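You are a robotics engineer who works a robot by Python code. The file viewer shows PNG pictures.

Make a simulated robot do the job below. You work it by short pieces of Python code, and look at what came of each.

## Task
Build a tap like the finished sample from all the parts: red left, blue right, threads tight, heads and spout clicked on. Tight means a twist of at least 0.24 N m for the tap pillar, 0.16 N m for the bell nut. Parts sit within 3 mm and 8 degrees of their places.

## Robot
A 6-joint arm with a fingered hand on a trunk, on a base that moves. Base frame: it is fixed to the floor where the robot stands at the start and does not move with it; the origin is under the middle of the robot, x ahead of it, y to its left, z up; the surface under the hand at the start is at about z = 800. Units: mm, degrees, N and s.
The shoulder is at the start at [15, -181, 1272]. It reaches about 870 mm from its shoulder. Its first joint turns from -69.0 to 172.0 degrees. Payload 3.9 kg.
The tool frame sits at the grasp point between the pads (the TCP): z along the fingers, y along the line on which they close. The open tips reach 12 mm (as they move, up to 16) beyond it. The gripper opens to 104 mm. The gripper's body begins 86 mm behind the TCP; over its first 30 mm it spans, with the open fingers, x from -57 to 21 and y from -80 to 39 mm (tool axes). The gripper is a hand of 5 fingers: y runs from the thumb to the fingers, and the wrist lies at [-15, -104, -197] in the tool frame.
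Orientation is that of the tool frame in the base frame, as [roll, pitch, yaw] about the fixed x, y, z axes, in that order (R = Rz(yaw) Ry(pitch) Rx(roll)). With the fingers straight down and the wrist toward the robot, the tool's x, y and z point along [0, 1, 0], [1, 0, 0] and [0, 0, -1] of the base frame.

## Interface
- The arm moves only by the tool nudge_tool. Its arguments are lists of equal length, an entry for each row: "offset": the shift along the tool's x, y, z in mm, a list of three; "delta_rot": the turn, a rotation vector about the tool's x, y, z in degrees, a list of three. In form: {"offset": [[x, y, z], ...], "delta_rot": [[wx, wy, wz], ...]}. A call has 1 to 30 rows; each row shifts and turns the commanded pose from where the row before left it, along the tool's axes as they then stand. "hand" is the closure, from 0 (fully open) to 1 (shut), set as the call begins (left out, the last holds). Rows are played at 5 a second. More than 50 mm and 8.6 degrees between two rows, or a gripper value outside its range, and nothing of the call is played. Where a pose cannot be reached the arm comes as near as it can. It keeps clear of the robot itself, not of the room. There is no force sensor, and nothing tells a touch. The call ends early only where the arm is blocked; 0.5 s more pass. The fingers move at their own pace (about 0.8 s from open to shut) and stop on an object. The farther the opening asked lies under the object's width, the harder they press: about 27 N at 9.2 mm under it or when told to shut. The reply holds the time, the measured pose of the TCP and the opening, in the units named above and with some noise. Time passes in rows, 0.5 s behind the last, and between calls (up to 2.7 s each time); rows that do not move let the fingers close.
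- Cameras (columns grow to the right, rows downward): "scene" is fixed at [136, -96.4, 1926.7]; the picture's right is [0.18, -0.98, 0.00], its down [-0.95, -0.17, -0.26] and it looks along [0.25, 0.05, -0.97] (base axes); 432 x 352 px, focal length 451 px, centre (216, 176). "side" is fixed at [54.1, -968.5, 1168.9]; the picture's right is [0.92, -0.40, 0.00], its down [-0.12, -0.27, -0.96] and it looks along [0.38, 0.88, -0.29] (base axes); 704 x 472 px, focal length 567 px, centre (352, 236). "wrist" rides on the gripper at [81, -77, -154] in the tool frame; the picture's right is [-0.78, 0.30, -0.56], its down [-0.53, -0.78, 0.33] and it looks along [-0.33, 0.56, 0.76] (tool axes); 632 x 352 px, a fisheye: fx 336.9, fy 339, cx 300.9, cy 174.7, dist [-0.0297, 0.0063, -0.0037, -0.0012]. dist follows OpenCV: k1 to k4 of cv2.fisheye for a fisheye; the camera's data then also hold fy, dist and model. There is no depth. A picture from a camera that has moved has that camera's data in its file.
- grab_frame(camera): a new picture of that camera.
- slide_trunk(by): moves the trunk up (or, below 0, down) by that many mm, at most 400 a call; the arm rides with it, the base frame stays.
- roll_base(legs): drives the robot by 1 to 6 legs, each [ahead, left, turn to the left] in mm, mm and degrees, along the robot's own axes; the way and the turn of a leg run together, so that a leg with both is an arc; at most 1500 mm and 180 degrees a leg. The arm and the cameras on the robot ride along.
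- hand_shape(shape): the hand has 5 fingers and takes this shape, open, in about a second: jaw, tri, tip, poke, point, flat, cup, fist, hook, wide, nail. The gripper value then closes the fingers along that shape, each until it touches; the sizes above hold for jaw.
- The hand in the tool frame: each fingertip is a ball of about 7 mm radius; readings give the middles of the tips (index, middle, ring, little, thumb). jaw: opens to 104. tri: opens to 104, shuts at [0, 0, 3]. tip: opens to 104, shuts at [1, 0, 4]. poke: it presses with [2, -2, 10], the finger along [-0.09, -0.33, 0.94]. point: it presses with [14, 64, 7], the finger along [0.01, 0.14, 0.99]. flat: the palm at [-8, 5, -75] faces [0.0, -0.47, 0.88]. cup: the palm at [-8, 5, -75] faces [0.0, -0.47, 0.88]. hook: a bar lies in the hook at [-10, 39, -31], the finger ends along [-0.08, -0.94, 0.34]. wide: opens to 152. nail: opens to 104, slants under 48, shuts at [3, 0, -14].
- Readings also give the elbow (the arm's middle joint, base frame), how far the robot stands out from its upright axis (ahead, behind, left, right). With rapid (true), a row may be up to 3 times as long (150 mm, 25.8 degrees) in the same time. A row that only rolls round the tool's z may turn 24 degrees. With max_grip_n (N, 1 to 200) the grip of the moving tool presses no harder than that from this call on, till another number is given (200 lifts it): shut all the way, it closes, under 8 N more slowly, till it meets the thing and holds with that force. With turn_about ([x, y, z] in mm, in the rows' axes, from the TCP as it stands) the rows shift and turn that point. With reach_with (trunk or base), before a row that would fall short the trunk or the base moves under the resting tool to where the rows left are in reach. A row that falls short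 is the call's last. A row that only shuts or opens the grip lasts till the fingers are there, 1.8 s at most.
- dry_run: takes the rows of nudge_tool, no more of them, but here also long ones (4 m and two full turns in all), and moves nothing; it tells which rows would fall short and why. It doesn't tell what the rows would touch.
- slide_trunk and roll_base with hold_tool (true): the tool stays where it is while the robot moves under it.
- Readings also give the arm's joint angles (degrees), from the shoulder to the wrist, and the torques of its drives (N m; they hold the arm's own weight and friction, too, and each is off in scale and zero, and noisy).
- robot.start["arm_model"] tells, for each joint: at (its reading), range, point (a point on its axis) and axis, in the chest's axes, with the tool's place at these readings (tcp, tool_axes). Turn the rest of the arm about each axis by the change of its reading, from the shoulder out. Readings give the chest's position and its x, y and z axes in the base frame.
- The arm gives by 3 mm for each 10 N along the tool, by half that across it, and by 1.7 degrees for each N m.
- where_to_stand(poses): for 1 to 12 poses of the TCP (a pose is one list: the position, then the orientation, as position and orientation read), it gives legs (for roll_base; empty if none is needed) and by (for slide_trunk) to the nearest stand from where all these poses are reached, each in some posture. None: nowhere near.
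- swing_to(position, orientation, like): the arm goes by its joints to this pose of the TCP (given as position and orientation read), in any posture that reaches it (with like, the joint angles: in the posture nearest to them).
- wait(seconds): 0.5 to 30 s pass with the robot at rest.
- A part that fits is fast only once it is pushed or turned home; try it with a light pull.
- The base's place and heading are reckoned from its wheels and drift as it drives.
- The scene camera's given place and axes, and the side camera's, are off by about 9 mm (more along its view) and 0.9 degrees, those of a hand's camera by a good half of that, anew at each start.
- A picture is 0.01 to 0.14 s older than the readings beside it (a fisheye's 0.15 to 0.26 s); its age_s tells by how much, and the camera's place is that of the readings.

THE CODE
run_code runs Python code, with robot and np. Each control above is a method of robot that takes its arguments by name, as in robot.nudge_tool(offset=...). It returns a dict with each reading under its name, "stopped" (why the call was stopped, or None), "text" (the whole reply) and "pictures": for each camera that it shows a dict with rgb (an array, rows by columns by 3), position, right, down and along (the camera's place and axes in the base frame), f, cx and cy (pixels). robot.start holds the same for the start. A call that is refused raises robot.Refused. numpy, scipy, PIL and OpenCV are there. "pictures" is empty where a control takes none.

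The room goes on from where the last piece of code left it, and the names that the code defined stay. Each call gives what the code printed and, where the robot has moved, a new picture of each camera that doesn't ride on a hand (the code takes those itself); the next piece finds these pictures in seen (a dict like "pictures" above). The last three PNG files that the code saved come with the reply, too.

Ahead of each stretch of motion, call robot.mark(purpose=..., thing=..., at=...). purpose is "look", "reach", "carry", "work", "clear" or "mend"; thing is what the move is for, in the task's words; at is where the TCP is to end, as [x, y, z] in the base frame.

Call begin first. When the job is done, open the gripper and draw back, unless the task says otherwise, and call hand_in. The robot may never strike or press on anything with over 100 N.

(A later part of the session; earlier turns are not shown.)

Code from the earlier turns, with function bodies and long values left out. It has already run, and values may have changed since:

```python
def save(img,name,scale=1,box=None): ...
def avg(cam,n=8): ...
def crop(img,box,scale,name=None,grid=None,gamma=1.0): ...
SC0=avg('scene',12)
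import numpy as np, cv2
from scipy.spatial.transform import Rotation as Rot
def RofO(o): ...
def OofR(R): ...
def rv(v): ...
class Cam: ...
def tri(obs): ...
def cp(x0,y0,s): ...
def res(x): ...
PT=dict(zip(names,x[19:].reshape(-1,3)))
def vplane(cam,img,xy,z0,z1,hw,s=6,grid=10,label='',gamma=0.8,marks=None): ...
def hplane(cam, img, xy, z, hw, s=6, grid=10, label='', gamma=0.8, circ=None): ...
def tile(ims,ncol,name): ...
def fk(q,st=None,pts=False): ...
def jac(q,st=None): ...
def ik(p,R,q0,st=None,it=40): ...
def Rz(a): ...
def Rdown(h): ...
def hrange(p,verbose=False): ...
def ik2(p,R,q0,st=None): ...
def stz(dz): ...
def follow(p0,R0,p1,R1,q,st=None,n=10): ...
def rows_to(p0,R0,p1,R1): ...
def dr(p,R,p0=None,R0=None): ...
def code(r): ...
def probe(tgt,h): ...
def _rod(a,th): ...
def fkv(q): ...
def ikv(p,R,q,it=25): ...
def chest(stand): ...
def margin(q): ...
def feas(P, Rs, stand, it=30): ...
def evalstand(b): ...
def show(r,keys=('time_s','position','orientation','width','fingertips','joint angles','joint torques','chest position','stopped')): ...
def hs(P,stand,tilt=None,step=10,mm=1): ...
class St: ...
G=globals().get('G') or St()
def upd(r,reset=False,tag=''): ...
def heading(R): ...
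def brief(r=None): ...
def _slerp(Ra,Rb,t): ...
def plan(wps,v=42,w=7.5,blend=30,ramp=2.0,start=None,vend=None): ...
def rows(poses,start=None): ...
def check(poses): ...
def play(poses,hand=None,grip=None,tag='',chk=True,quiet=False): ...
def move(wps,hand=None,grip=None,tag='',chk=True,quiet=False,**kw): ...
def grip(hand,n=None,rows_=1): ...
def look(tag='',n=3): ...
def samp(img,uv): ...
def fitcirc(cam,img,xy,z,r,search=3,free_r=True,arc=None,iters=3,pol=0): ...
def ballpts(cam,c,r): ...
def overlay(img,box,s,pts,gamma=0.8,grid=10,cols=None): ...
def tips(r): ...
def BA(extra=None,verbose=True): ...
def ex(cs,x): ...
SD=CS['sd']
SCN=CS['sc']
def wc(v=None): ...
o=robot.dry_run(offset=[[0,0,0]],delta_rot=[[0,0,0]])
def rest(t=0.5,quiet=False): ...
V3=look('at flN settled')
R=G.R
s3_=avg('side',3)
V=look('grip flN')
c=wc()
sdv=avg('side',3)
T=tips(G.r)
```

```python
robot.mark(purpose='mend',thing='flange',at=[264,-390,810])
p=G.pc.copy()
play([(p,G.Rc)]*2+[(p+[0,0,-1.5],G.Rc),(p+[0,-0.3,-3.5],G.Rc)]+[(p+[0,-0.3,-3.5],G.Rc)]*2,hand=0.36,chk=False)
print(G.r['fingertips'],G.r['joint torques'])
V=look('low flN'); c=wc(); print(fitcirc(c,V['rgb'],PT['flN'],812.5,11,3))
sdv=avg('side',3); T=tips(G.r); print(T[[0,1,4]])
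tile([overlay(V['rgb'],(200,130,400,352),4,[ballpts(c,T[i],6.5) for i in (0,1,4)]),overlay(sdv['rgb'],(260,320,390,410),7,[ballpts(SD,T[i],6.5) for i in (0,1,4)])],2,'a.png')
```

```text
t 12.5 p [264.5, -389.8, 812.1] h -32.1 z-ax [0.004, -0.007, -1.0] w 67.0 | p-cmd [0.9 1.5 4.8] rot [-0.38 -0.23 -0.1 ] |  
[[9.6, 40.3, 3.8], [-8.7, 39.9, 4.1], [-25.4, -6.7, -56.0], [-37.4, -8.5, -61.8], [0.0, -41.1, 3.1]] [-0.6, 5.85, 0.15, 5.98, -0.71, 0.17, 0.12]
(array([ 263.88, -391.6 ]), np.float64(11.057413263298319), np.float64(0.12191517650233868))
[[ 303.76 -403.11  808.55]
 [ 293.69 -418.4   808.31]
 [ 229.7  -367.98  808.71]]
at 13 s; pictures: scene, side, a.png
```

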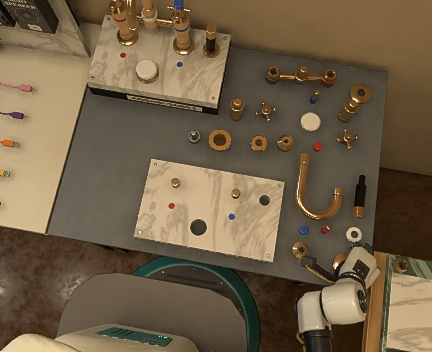

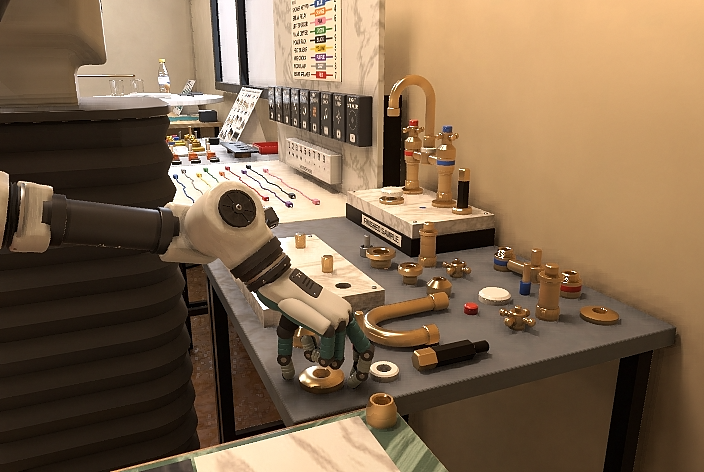

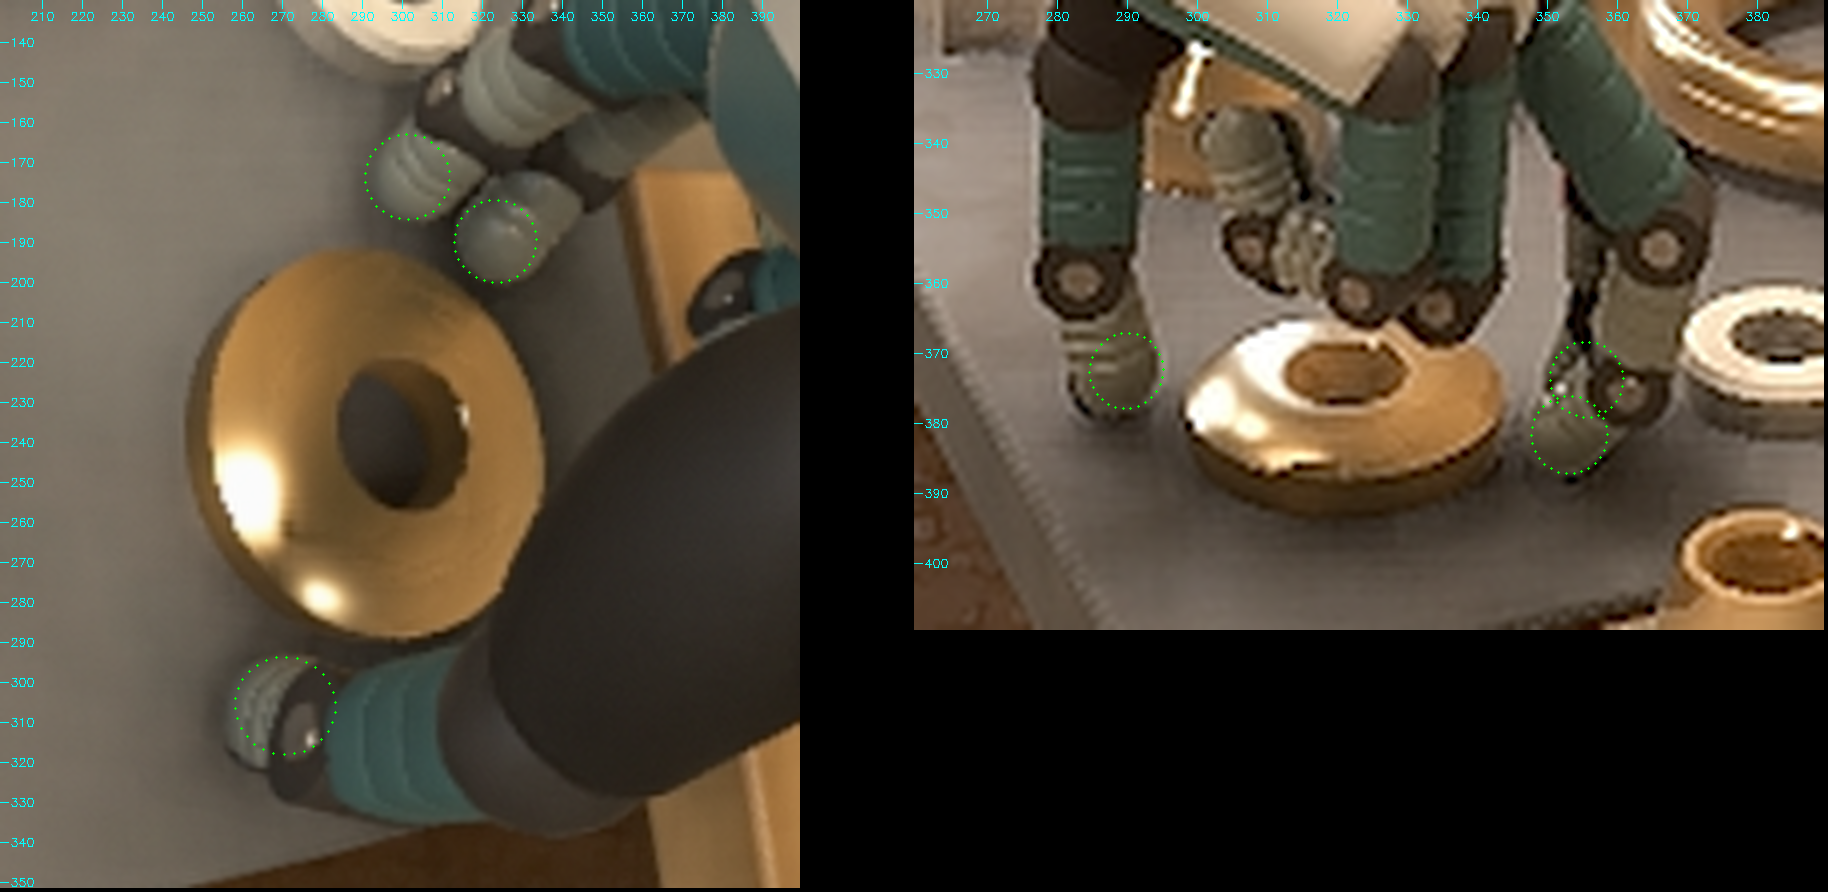

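```python
for i in range(2,len(G.views)):
    v=G.views[i]; c=wc(v); R=RofO(v['r']['orientation'])
    o=[fitcirc(c,v['rgb'],PT[n],z,rr,3.5) for n,z,rr in [('flN',812.5,11),('bell2',828,12),('capB',812,9)]]
    print(i,v['tag'],[ (a.round(2).tolist(),round(b,2)) for a,b,e in o],'camtool',R.T@(Cam(v).pos-v['r']['position']), np.degrees(Rot.from_matrix((R.T@Cam(v).R)@(RofO(G.views[0]['r']['orientation']).T@Cam(G.views[0]).R).T).as_rotvec()))
    print('   ',v['r']['joint angles'],v['r']['chest position'],v['r']['position'],fk(np.array(v['r']['joint angles']),v['r'])[0]-v['r']['position'])
crop(G.v['rgb'],(0,0,632,352),2,'a.png',20)
```

```text
2 above flN [([263.25, -390.09], np.float64(11.0)), ([277.71, -280.55], np.float64(12.05)), ([330.6, -282.18], np.float64(9.58))] camtool [  81.62  -76.08 -154.29] [-0.03  0.16  0.05]
    [-40.5, 38.1, 0.0, 122.3, -6.0, -56.7, 65.9] [-31.1, -5.2, 1344.2] [260.6, -392.5, 868.6] [1.15 2.24 2.55]
3 at flN [([263.78, -387.69], np.float64(10.88)), ([278.19, -278.68], np.float64(12.0)), ([330.88, -280.38], np.float64(9.49))] camtool [  81.64  -77.36 -154.81] [-0.06  0.2   0.16]
    [-34.5, 26.7, 0.0, 111.4, -9.4, -49.9, 56.9] [-31.1, -4.8, 1344.2] [265.0, -387.9, 812.8] [-0.57  0.85  2.48]
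4 at flN settled [([263.95, -389.2], np.float64(10.96)), ([278.58, -278.95], np.float64(12.13)), ([331.71, -280.68], np.float64(9.53))] camtool [  81.75  -77.1  -154.9 ] [0.05 0.12 0.11]
    [-34.5, 26.7, 0.0, 111.4, -9.4, -49.9, 57.0] [-31.1, -4.9, 1344.2] [264.9, -387.9, 812.9] [-0.42  0.79  2.39]
5 grip flN [([264.25, -390.34], np.float64(10.94)), ([279.78, -279.98], np.float64(12.12)), ([331.16, -282.17], np.float64(10.53))] camtool [  82.16  -77.18 -154.81] [-0.1   0.18  0.06]
    [-34.3, 27.1, 0.0, 111.9, -9.0, -50.9, 57.1] [-31.4, -2.0, 1344.0] [265.7, -388.7, 816.9] [0.22 3.02 1.83]
6 low flN [([263.87, -391.6], np.float64(11.07)), ([278.94, -280.54], np.float64(12.2)), ([332.18, -282.05], np.float64(9.73))] camtool [  81.25  -76.67 -155.32] [0.01 0.37 0.1 ]
    [-34.2, 26.5, 0.0, 111.0, -9.7, -50.0, 57.1] [-30.4, -2.5, 1344.6] [264.5, -389.8, 812.1] [1.33 3.59 2.63]
at 13 s; pictures: a.png
```

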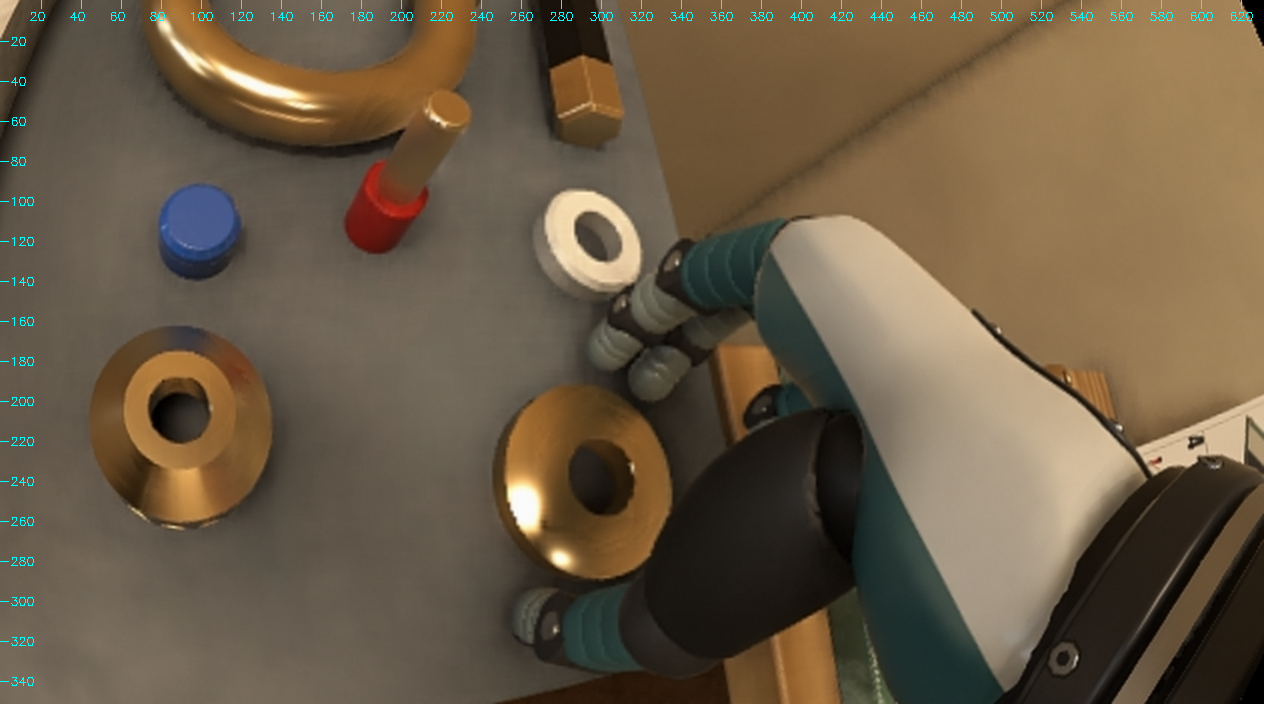

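```python
play([(G.pc,G.Rc)]*1,hand=0.6,grip=6,chk=False)
print(G.r['fingertips'],G.r['joint torques'])
def peek(tag,wbox=(200,130,400,352),sP=None,sw=65,ss=7,tipsov=False):
    V=look(tag); c=wc(); sdv=avg('side',3); G.sd=sdv; T=tips(G.r)
    u=SD.proj(G.p if sP is None else np.array(sP,float)).astype(int); box=(max(0,u[0]-sw),max(0,u[1]-int(sw*.9)),min(704,u[0]+sw),min(472,u[1]+int(sw*.9)))
    tile([overlay(V['rgb'],wbox,4,[ballpts(c,T[i],6.5) for i in (0,1,4)] if tipsov else []),overlay(sdv['rgb'],box,ss,[ballpts(SD,T[i],6.5) for i in (0,1,4)] if tipsov else [])],2,'a.png')
    return V
V=peek('grip2 flN')
```

```text
t 13.3 p [263.1, -390.7, 811.4] h -32.1 z-ax [0.001, -0.002, -1.0] w 51.1 | p-cmd [-0.5  0.6  4.1] rot [-0.14 -0.03 -0.1 ] |  
[[8.5, 31.2, 3.3], [-9.3, 31.8, 2.4], [-24.8, -7.5, -57.0], [-35.8, -8.1, -63.0], [0.1, -33.8, 3.5]] [1.14, 5.8, 0.03, 5.9, -1.02, 0.35, 0.06]
at 13 s; pictures: scene, side, a.png
```

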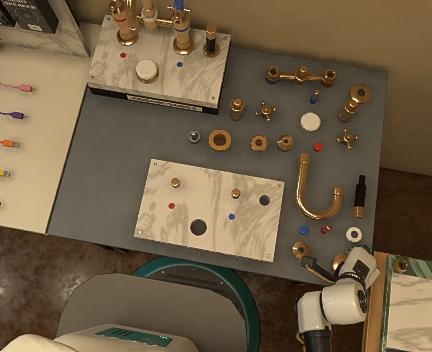

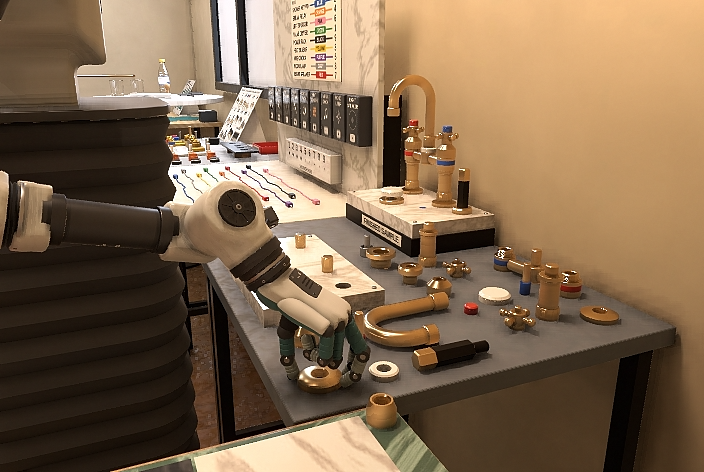

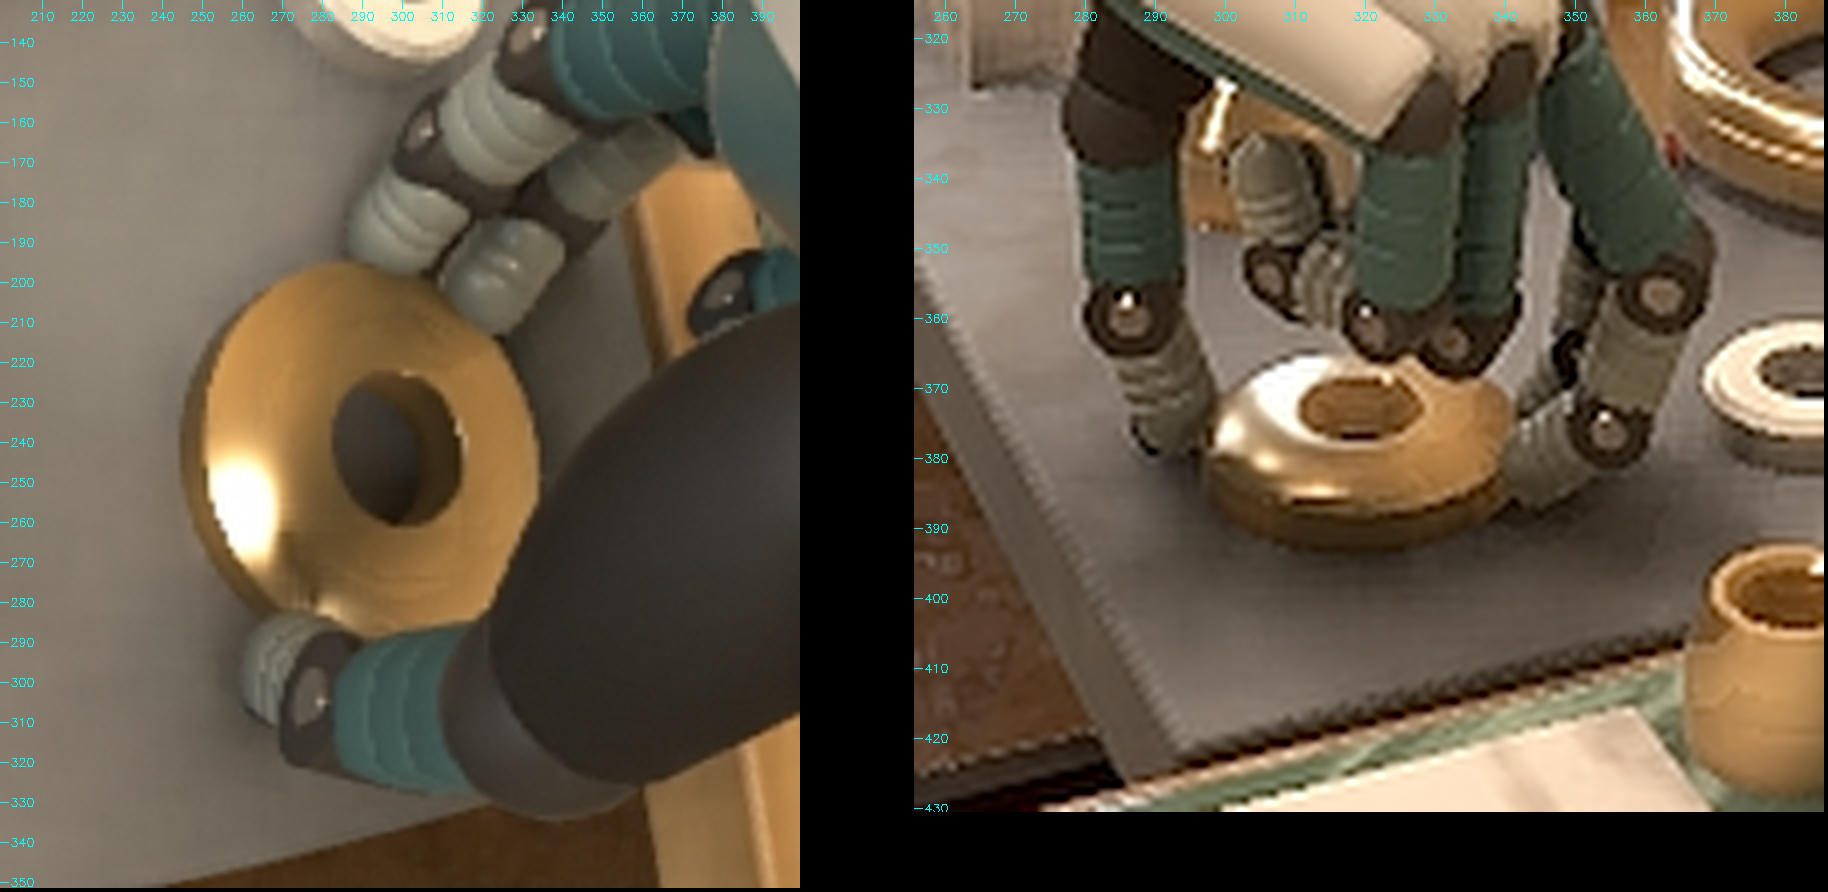

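```python
robot.mark(purpose='carry',thing='flange',at=[382,-101,880])
p=G.pc.copy()
play([(p+[0,0,z],G.Rc) for z in (0,4,10,18,26,34,40,40)],chk=False)
print(G.r['fingertips'],G.r['joint torques'])
V=peek('lift flN')
```

```text
t 15.6 p [264.4, -389.6, 848.2] h -32.3 z-ax [0.001, -0.005, -1.0] w 47.3 | p-cmd [0.8 1.7 0.9] rot [-0.28 -0.06 -0.3 ] |  
[[9.4, 30.3, 5.2], [-9.3, 31.2, 5.0], [-26.6, -5.2, -65.3], [-37.0, -5.1, -70.1], [-0.1, -32.3, 3.0]] [1.23, 6.09, 0.06, 7.26, -1.25, 0.3, 0.13]
at 16 s; pictures: scene, side, a.png
```

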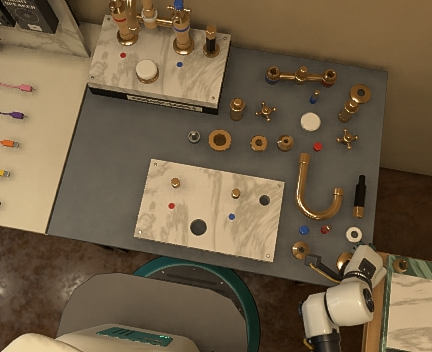

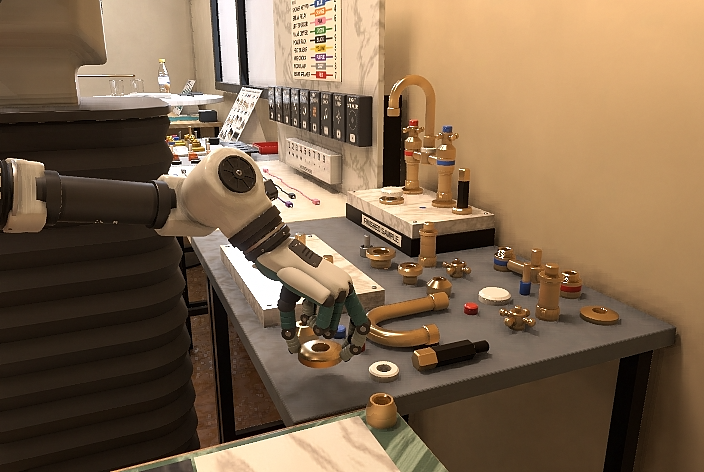

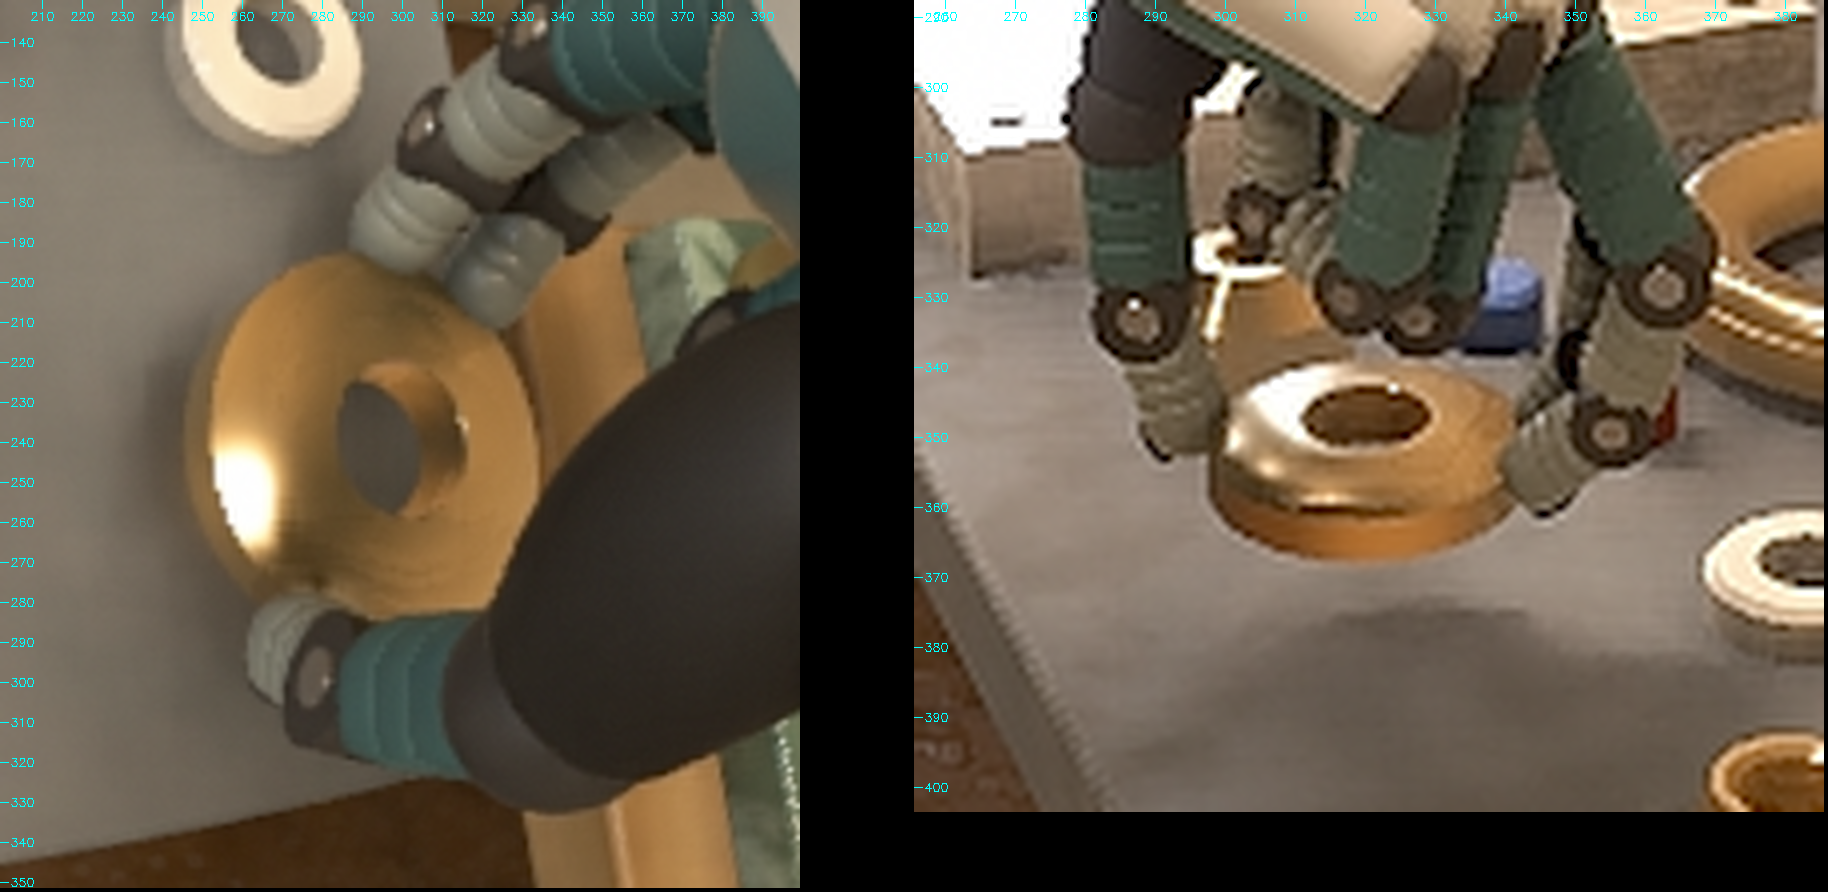

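```python
Va=G.v; sa=G.sd
rest(1.0); print(G.r['fingertips'])
V=peek('hold flN')
tile([crop(Va['rgb'],(230,170,350,320),5),crop(V['rgb'],(230,170,350,320),5),crop(sa['rgb'],(280,325,365,375),7),crop(G.sd['rgb'],(280,325,365,375),7)],2,'a.png')
```

```text
t 16.6 p [264.5, -389.6, 848.1] h -32.3 z-ax [0.001, -0.005, -1.0] w 47.3 | p-cmd [0.9 1.7 0.8] rot [-0.28 -0.06 -0.3 ] |  
[[9.4, 30.3, 5.2], [-9.3, 31.2, 5.0], [-26.6, -5.2, -65.3], [-37.0, -5.1, -70.1], [-0.1, -32.3, 3.0]]
at 17 s; pictures: scene, side, a.png
```

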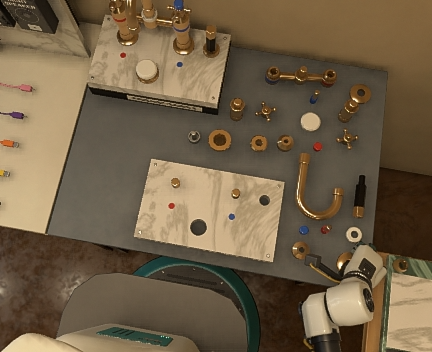

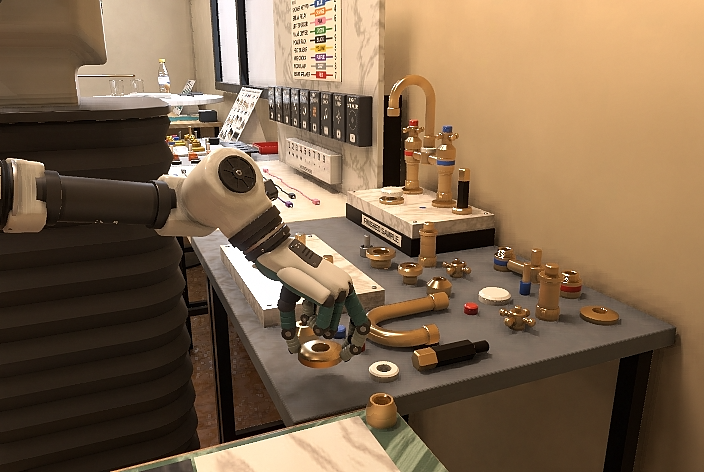

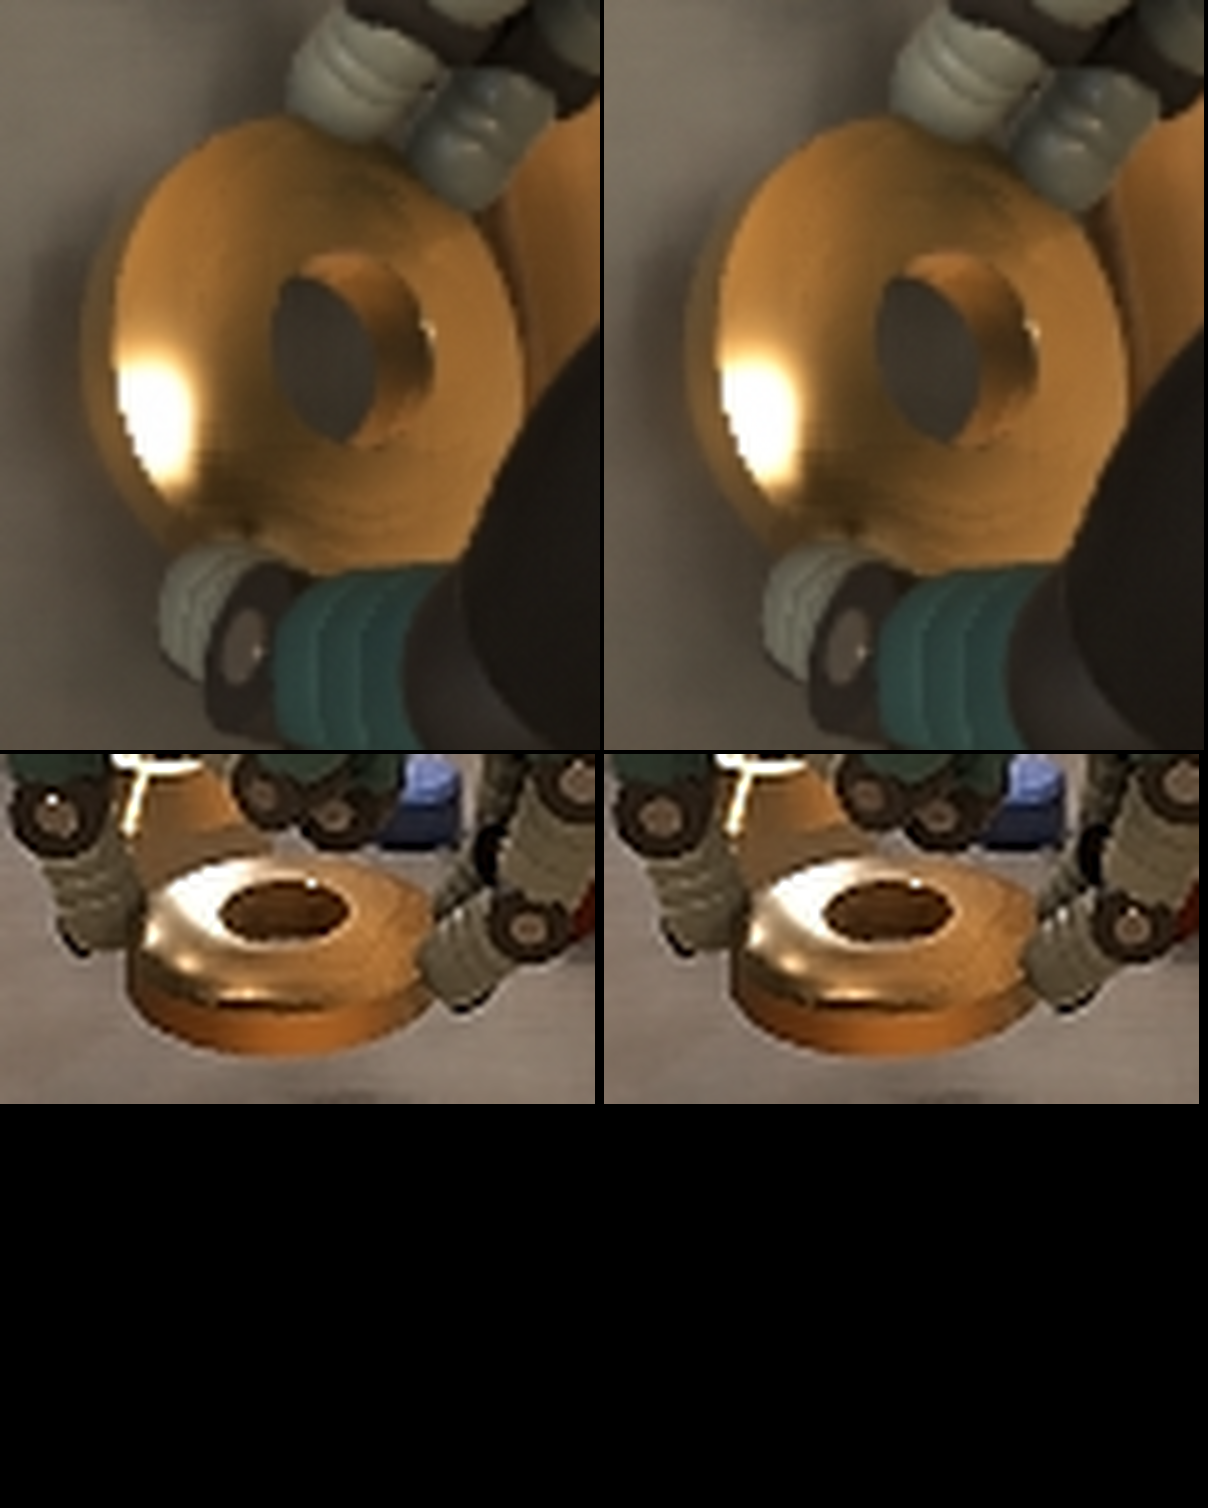

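```python
CHtop=(np.array(G.r['chest position']),np.array(G.r['chest axes']).T)
def chest(stand):
    bx,by,th,dz=stand; Q=Rz(th)
    pit=np.radians(1.13-1.13*dz/75) ; x=-24.5-0.8-6.0*dz/75
    return Q@np.array([x,-9.5,1271.8+dz*0.97])+[bx,by,0], Q@rv([0.2,np.degrees(pit),0])
for st in [(-70,320,0),(-70,280,10),(-90,230,15),(-110,200,20),(-110,150,25),(-70,250,15),(-70,300,10)]:
    s=(*st,75)
    print(st,'L890',hs([382,49,890],s),'L930',hs([382,49,930],s),'W',hs([287,-25,840],s),hs([287,-25,890],s),'S',hs([382,-174,870],s),'pil1',hs([605,-66,860],s),'stem',hs([517,30,830],s),'holder',hs([527,-137,830],s))
```

```text
(-70, 320, 0) L890 [(-120, -100), (-40, 100)] L930 [(-110, -100), (-40, 100)] W [(-130, 110)] [(-110, 110)] S [(-130, 60)] pil1 [] stem [(-70, 50)] holder [(-30, -10)]
(-70, 280, 10) L890 [(-100, 110)] L930 [(-90, 110)] W [(-110, 130)] [(-100, 40), (60, 130)] S [(-160, 100)] pil1 [(-40, 10)] stem [(-90, 70)] holder [(-70, 30)]
(-90, 230, 15) L890 [(-100, -70), (-50, 120)] L930 [(-90, -70), (-50, 110)] W [(-110, 130)] [(-90, 130)] S [(-120, 130)] pil1 [(-40, 20)] stem [(-80, 70)] holder [(-80, 40)]
(-110, 200, 20) L890 [(-100, 120)] L930 [(-90, 120)] W [(-100, 140)] [(-90, 140)] S [(-120, 130)] pil1 [(-40, 20)] stem [(-80, 70)] holder [(-80, 40)]
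(-110, 150, 25) L890 [(-90, -60), (-40, 130)] L930 [(-80, -60), (-40, 120)] W [(-100, -80), (-30, 140)] [(-80, -80), (-40, 140)] S [(-100, 20), (70, 140)] pil1 [(-50, 40)] stem [(-80, 90)] holder [(-90, 60)]
(-70, 250, 15) L890 [(-100, 120)] L930 [(-90, 120)] W [(-110, 140)] [(-90, 30), (90, 140)] S [(-120, 130)] pil1 [(-50, 30)] stem [(-90, 80)] holder [(-90, 40)]
(-70, 300, 10) L890 [(-100, 110)] L930 [(-90, 110)] W [(-110, 130)] [(-100, 20), (70, 130)] S [(-160, 90)] pil1 [(-30, 0)] stem [(-90, 70)] holder [(-70, 20)]
at 17 s; pictures: none, as the robot has not moved
```

```python
robot.mark(purpose='carry',thing='flange',at=[382,49,925])
move([([285,-378,895],Rdown(-32)),([400,-305,925],Rdown(-32))],v=30,blend=40)
r=robot.roll_base(legs=[[-68,243,15]]); upd(r,True); print(r['text'])
```

```text
t 19.6 p [399.6, -303.6, 925.2] h -32.3 z-ax [0.001, -0.005, -1.0] w 39.9 | p-cmd [-0.4  1.4  0.2] rot [-0.28 -0.06 -0.3 ] |  
time_s: 22.6
position: [361.7, 58.1, 923.6]
orientation: [179.8, 0.3, 73.0]
width: 40.6
shape: tri
fingertips: [[8.9, 27.3, 4.0], [-8.9, 27.7, 4.0], [-24.8, -6.8, -55.2], [-36.1, -7.0, -62.5], [-0.4, -28.7, 3.3]]
joint angles: [-3.7, 4.4, 0.0, 116.4, -15.6, -81.2, 31.6]
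joint torques: [8.69, 2.74, -0.16, 7.92, -1.09, 0.7, 0.2]
elbow: [-32.5, 48.6, 1012.9]
trunk travel left (down, up): [-448.0, 9.0]
robot x, y, heading: [-103.2, 245.7, 15.3]
stands out: [454.0, 316.0, 284.0, 367.0]
chest position: [-132.3, 235.0, 1344.7]
chest axes: [[0.9648, 0.2629, -0.0003], [-0.2629, 0.9648, 0.0016], [0.0008, -0.0014, 1.0]]
at 23 s; pictures: scene, side
```

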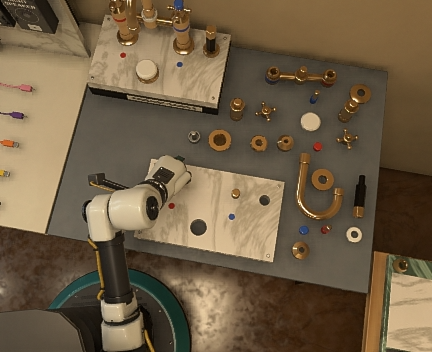

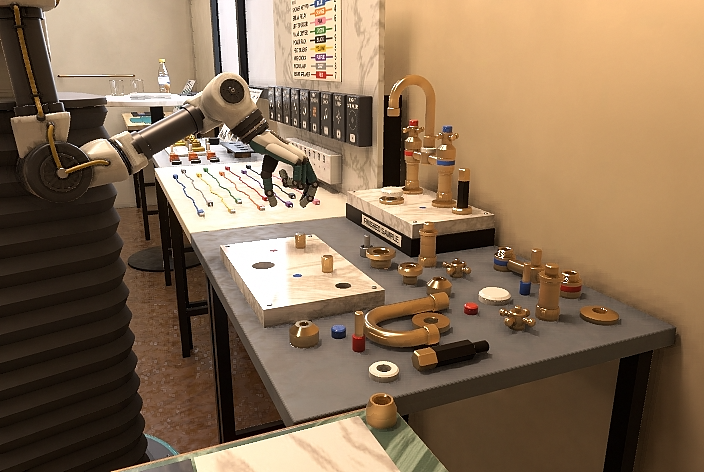

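```python
rest(0.5)
V=look('B over studL'); SC3=avg('scene',6); SD3=avg('side',6)
c=wc()
crop(V['rgb'],(0,0,632,352),2,'a.png',20)
tile([hplane(SCN,SC3['rgb'],[463,-320],812,110,4,grid=20),hplane(SCN,SC0['rgb'],[463,-320],812,110,4,grid=20)],2,'b.png')
```

```text
t 23.1 p [362.1, 57.8, 923.7] h -17.0 z-ax [0.0, -0.006, -1.0] w 40.6 | p-cmd [ 0.4 -0.3  0.1] rot [ 0.03  0.1  -0.  ] |
at 23 s; pictures: scene, side, a.png, b.png
```

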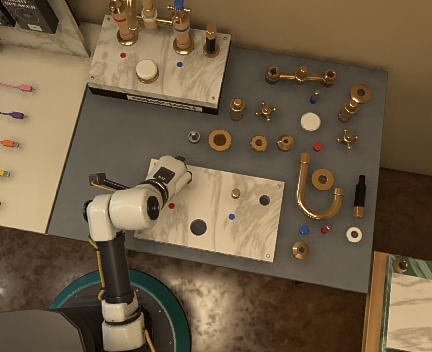

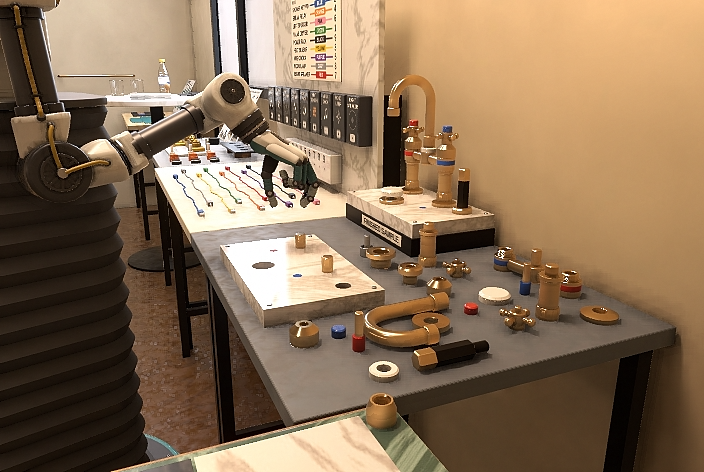

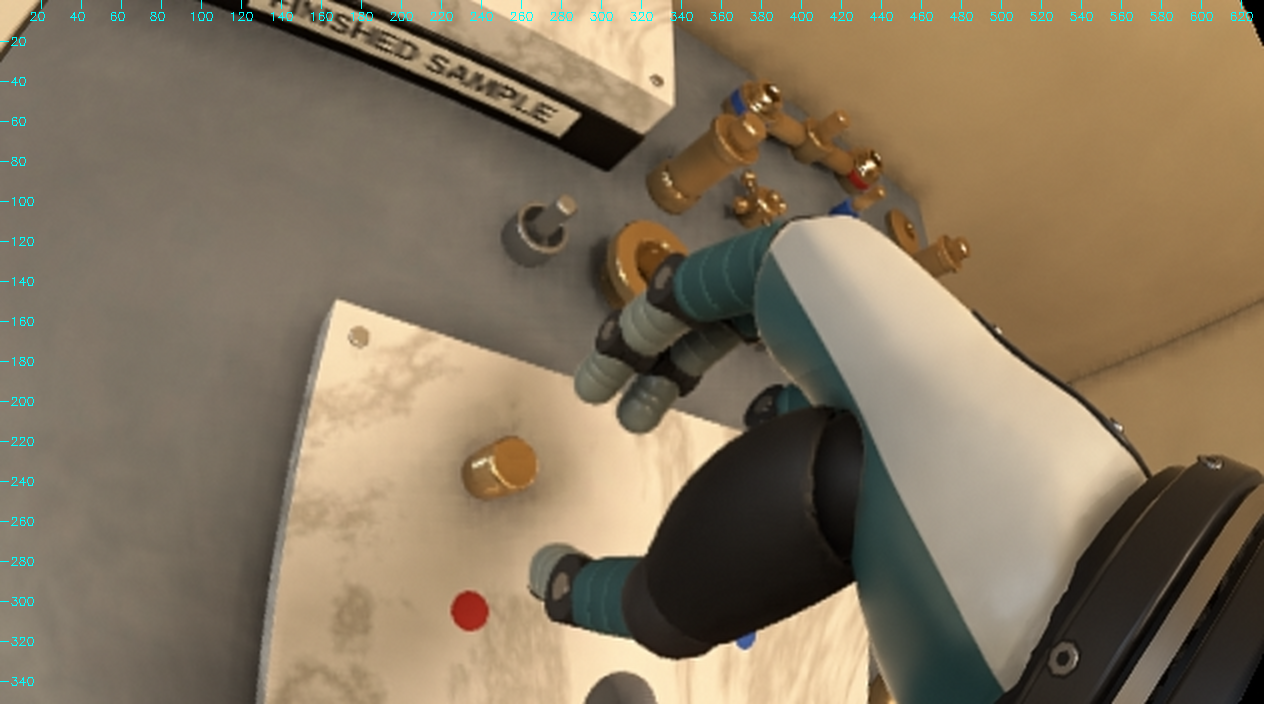

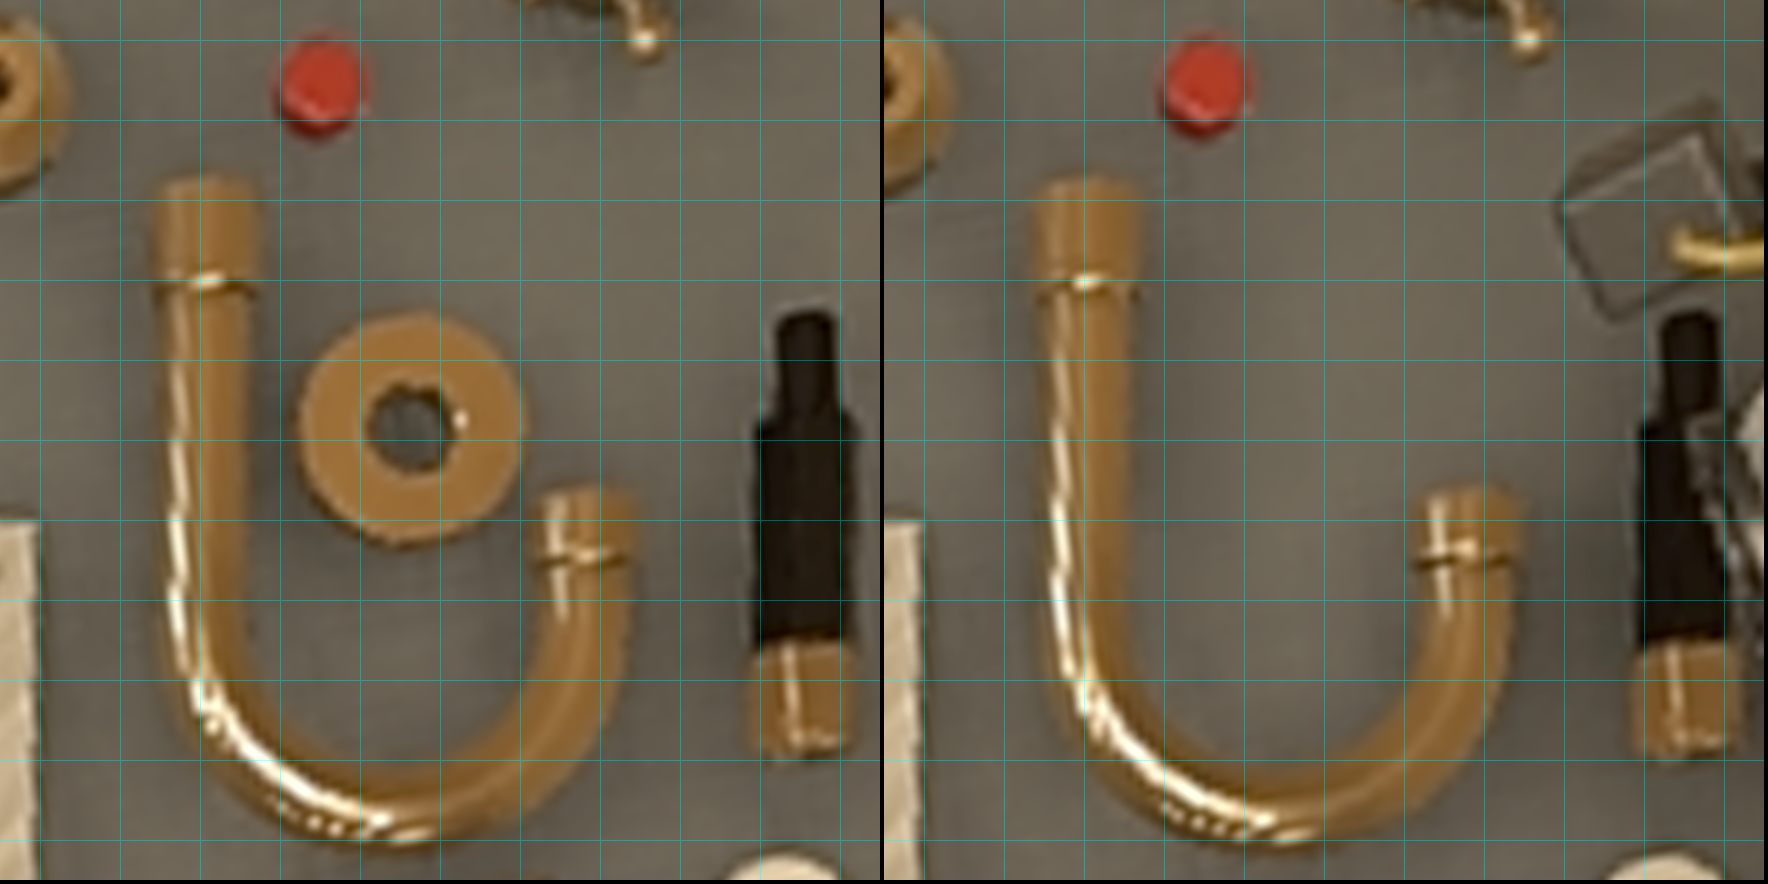

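```python
tile([vplane(SD,SD3['rgb'],[466,-313],780,840,42,10,label='fallen'),vplane(SD,SD3['rgb'],PT['flF'],780,840,42,10,label='far'),
 hplane(SCN,SC3['rgb'],[466,-313],812,42,7,circ=[11,28]),hplane(SCN,SC3['rgb'],PT['flF'],812,42,7,circ=[11,28])],2,'a.png')
```

```text
at 23 s; pictures: a.png
```

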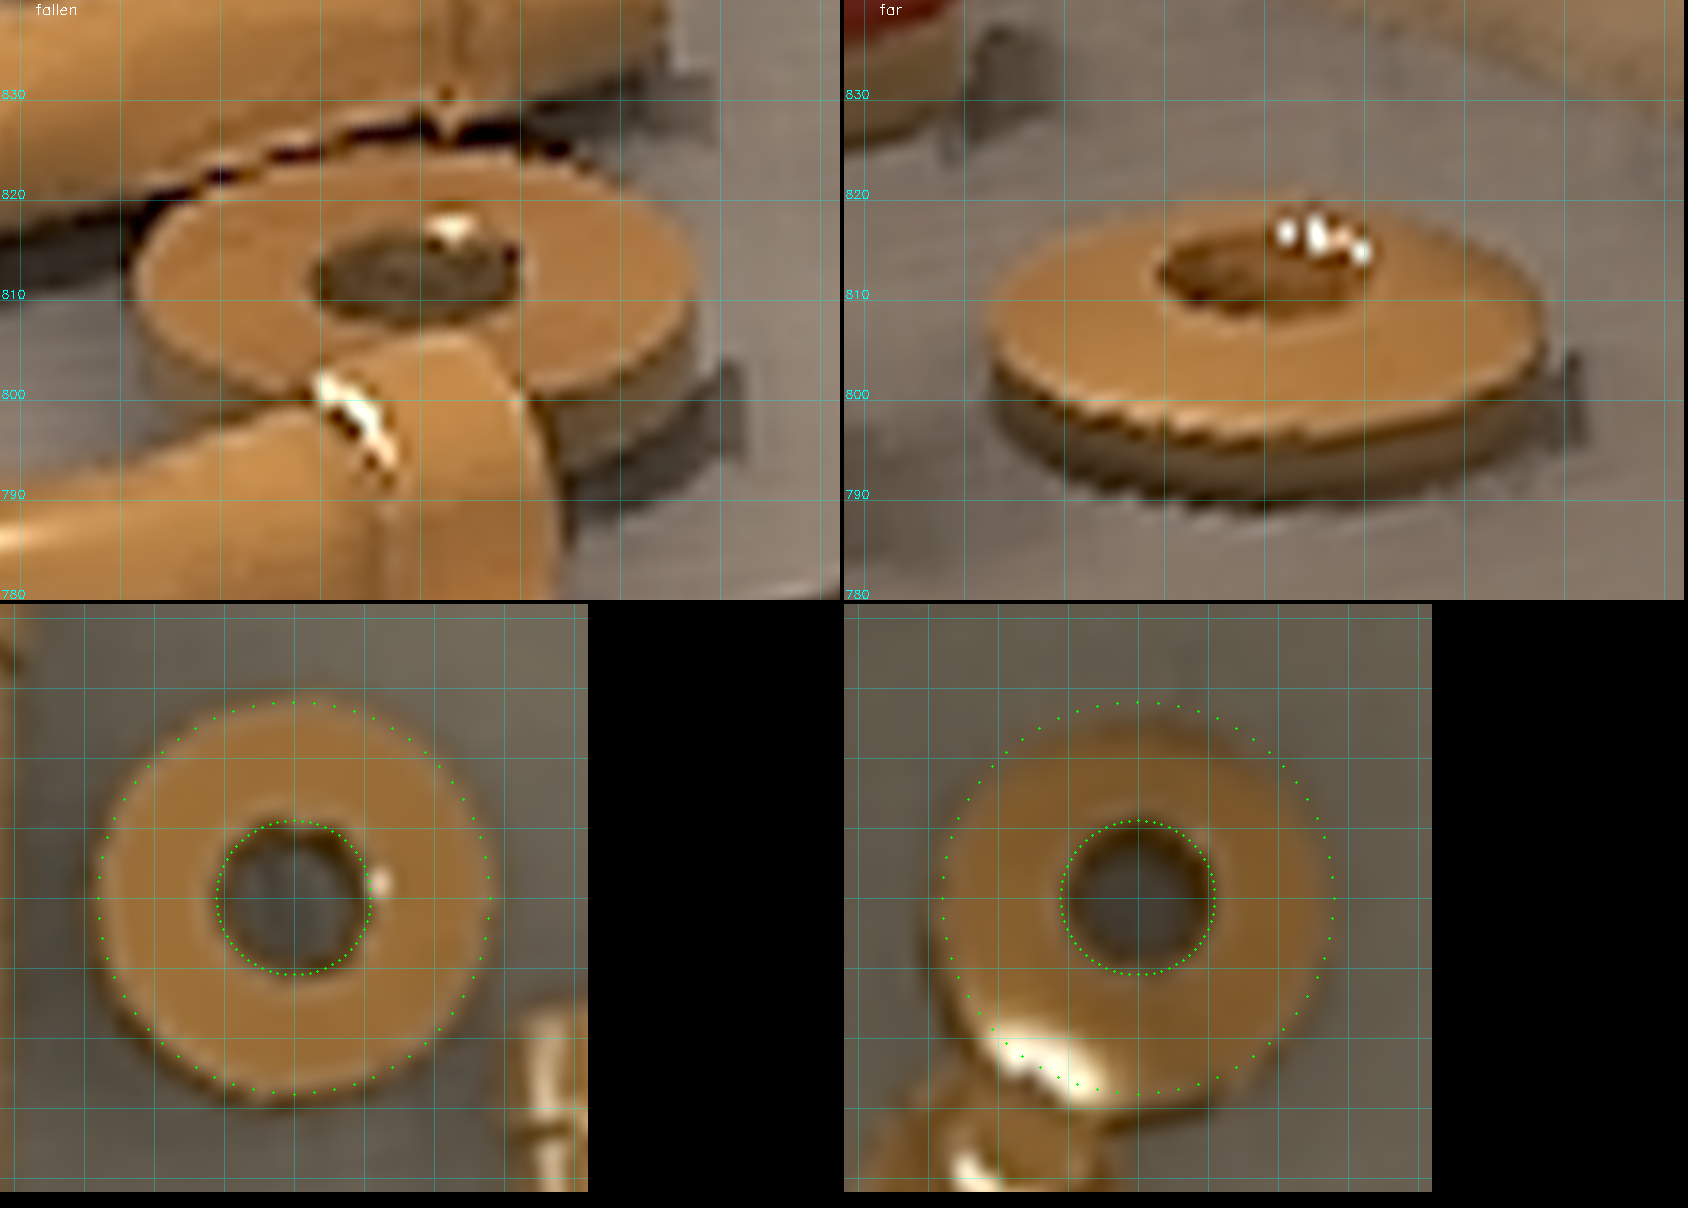

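```python
V=G.v; c=wc(); im=V['rgb']
ims=[]
for n,rr,z in [('dotR',7,830.4),('sFL',4.7,831.3),('studL',9,858),('S_sNR',4.7,871.5),('stem',5,843.5),('cFL',1,830.4),('S_cNR',1,870.4),('pil1',9,885)]:
    ims.append(hplane(c,im,PT[n],z,24,7,label=n,circ=[rr]))
tile(ims,4,'a.png')
for n in PT: print(n,PT[n].round(1),end='; ')
print(); print([ (h,hs([466,-313,810],(-103,246,15.3,h))) for h in (75,-80,-160,-240)])
```

```text
cNL [239.  125.3 830.5]; cFL [439.  125.8 830.5]; cFR [ 437.4 -216.4  830.5]; cNR [ 237.  -216.5  830.4]; dotR [328.7  50.  830.5]; dotB [ 328.  -100.3  830.5]; holeW [288.1 -25.2 830.5]; holeS [ 382.2 -174.2  830.5]; sNL [252.  112.2 830.5]; sFL [425.7 111.3 831.1]; sFR [ 424.4 -203.2  831.7]; sNR [ 250.  -201.8  830.2]; studL [383.6  49.1 857.8]; studR [ 382.4 -100.9  858.2]; capB [ 329.6 -282.8  813.1]; capR [ 552.4 -290.9  812.5]; plug [ 617.4 -263.7  813.1]; pil1 [606.7 -66.8 885.5]; pil2 [ 652.5 -351.1  885.6]; waste [519.2 -37.5 830.9]; holder [ 527.8 -137.8  832.1]; bell1 [ 546.1 -205.8  829. ]; bell2 [ 277.8 -280.6  828.3]; ring [ 340.7 -406.7  810.8]; flN [ 263.3 -390.1  812.8]; flF [ 723.3 -386.8  813. ]; cartB [ 682.  -263.7  855.8]; cartR [ 249.7 -336.2  854.4]; brB [ 729.4 -145.2  841.5]; brR [ 747.9 -295.2  840.5]; brC [ 738.4 -220.8  860.2]; head1 [ 622.1 -142.3  834.1]; head2 [ 583.5 -361.6  833.5]; stem [519.2  29.8 844.1]; S_sNR [611.5  -4.  871.7]; S_cNR [598.7 -17.  870.4]; S_sFR [785.8  -4.4 871.6]; S_sNL [613.6 310.4 872.2]; S_dotB [689.6  98.1 871.3]; 
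[(75, [(-50, -20)]), (-80, [(-110, 30)]), (-160, [(-120, -60), (30, 40)]), (-240, [(-130, -70), (40, 50)])]
at 23 s; pictures: a.png
```

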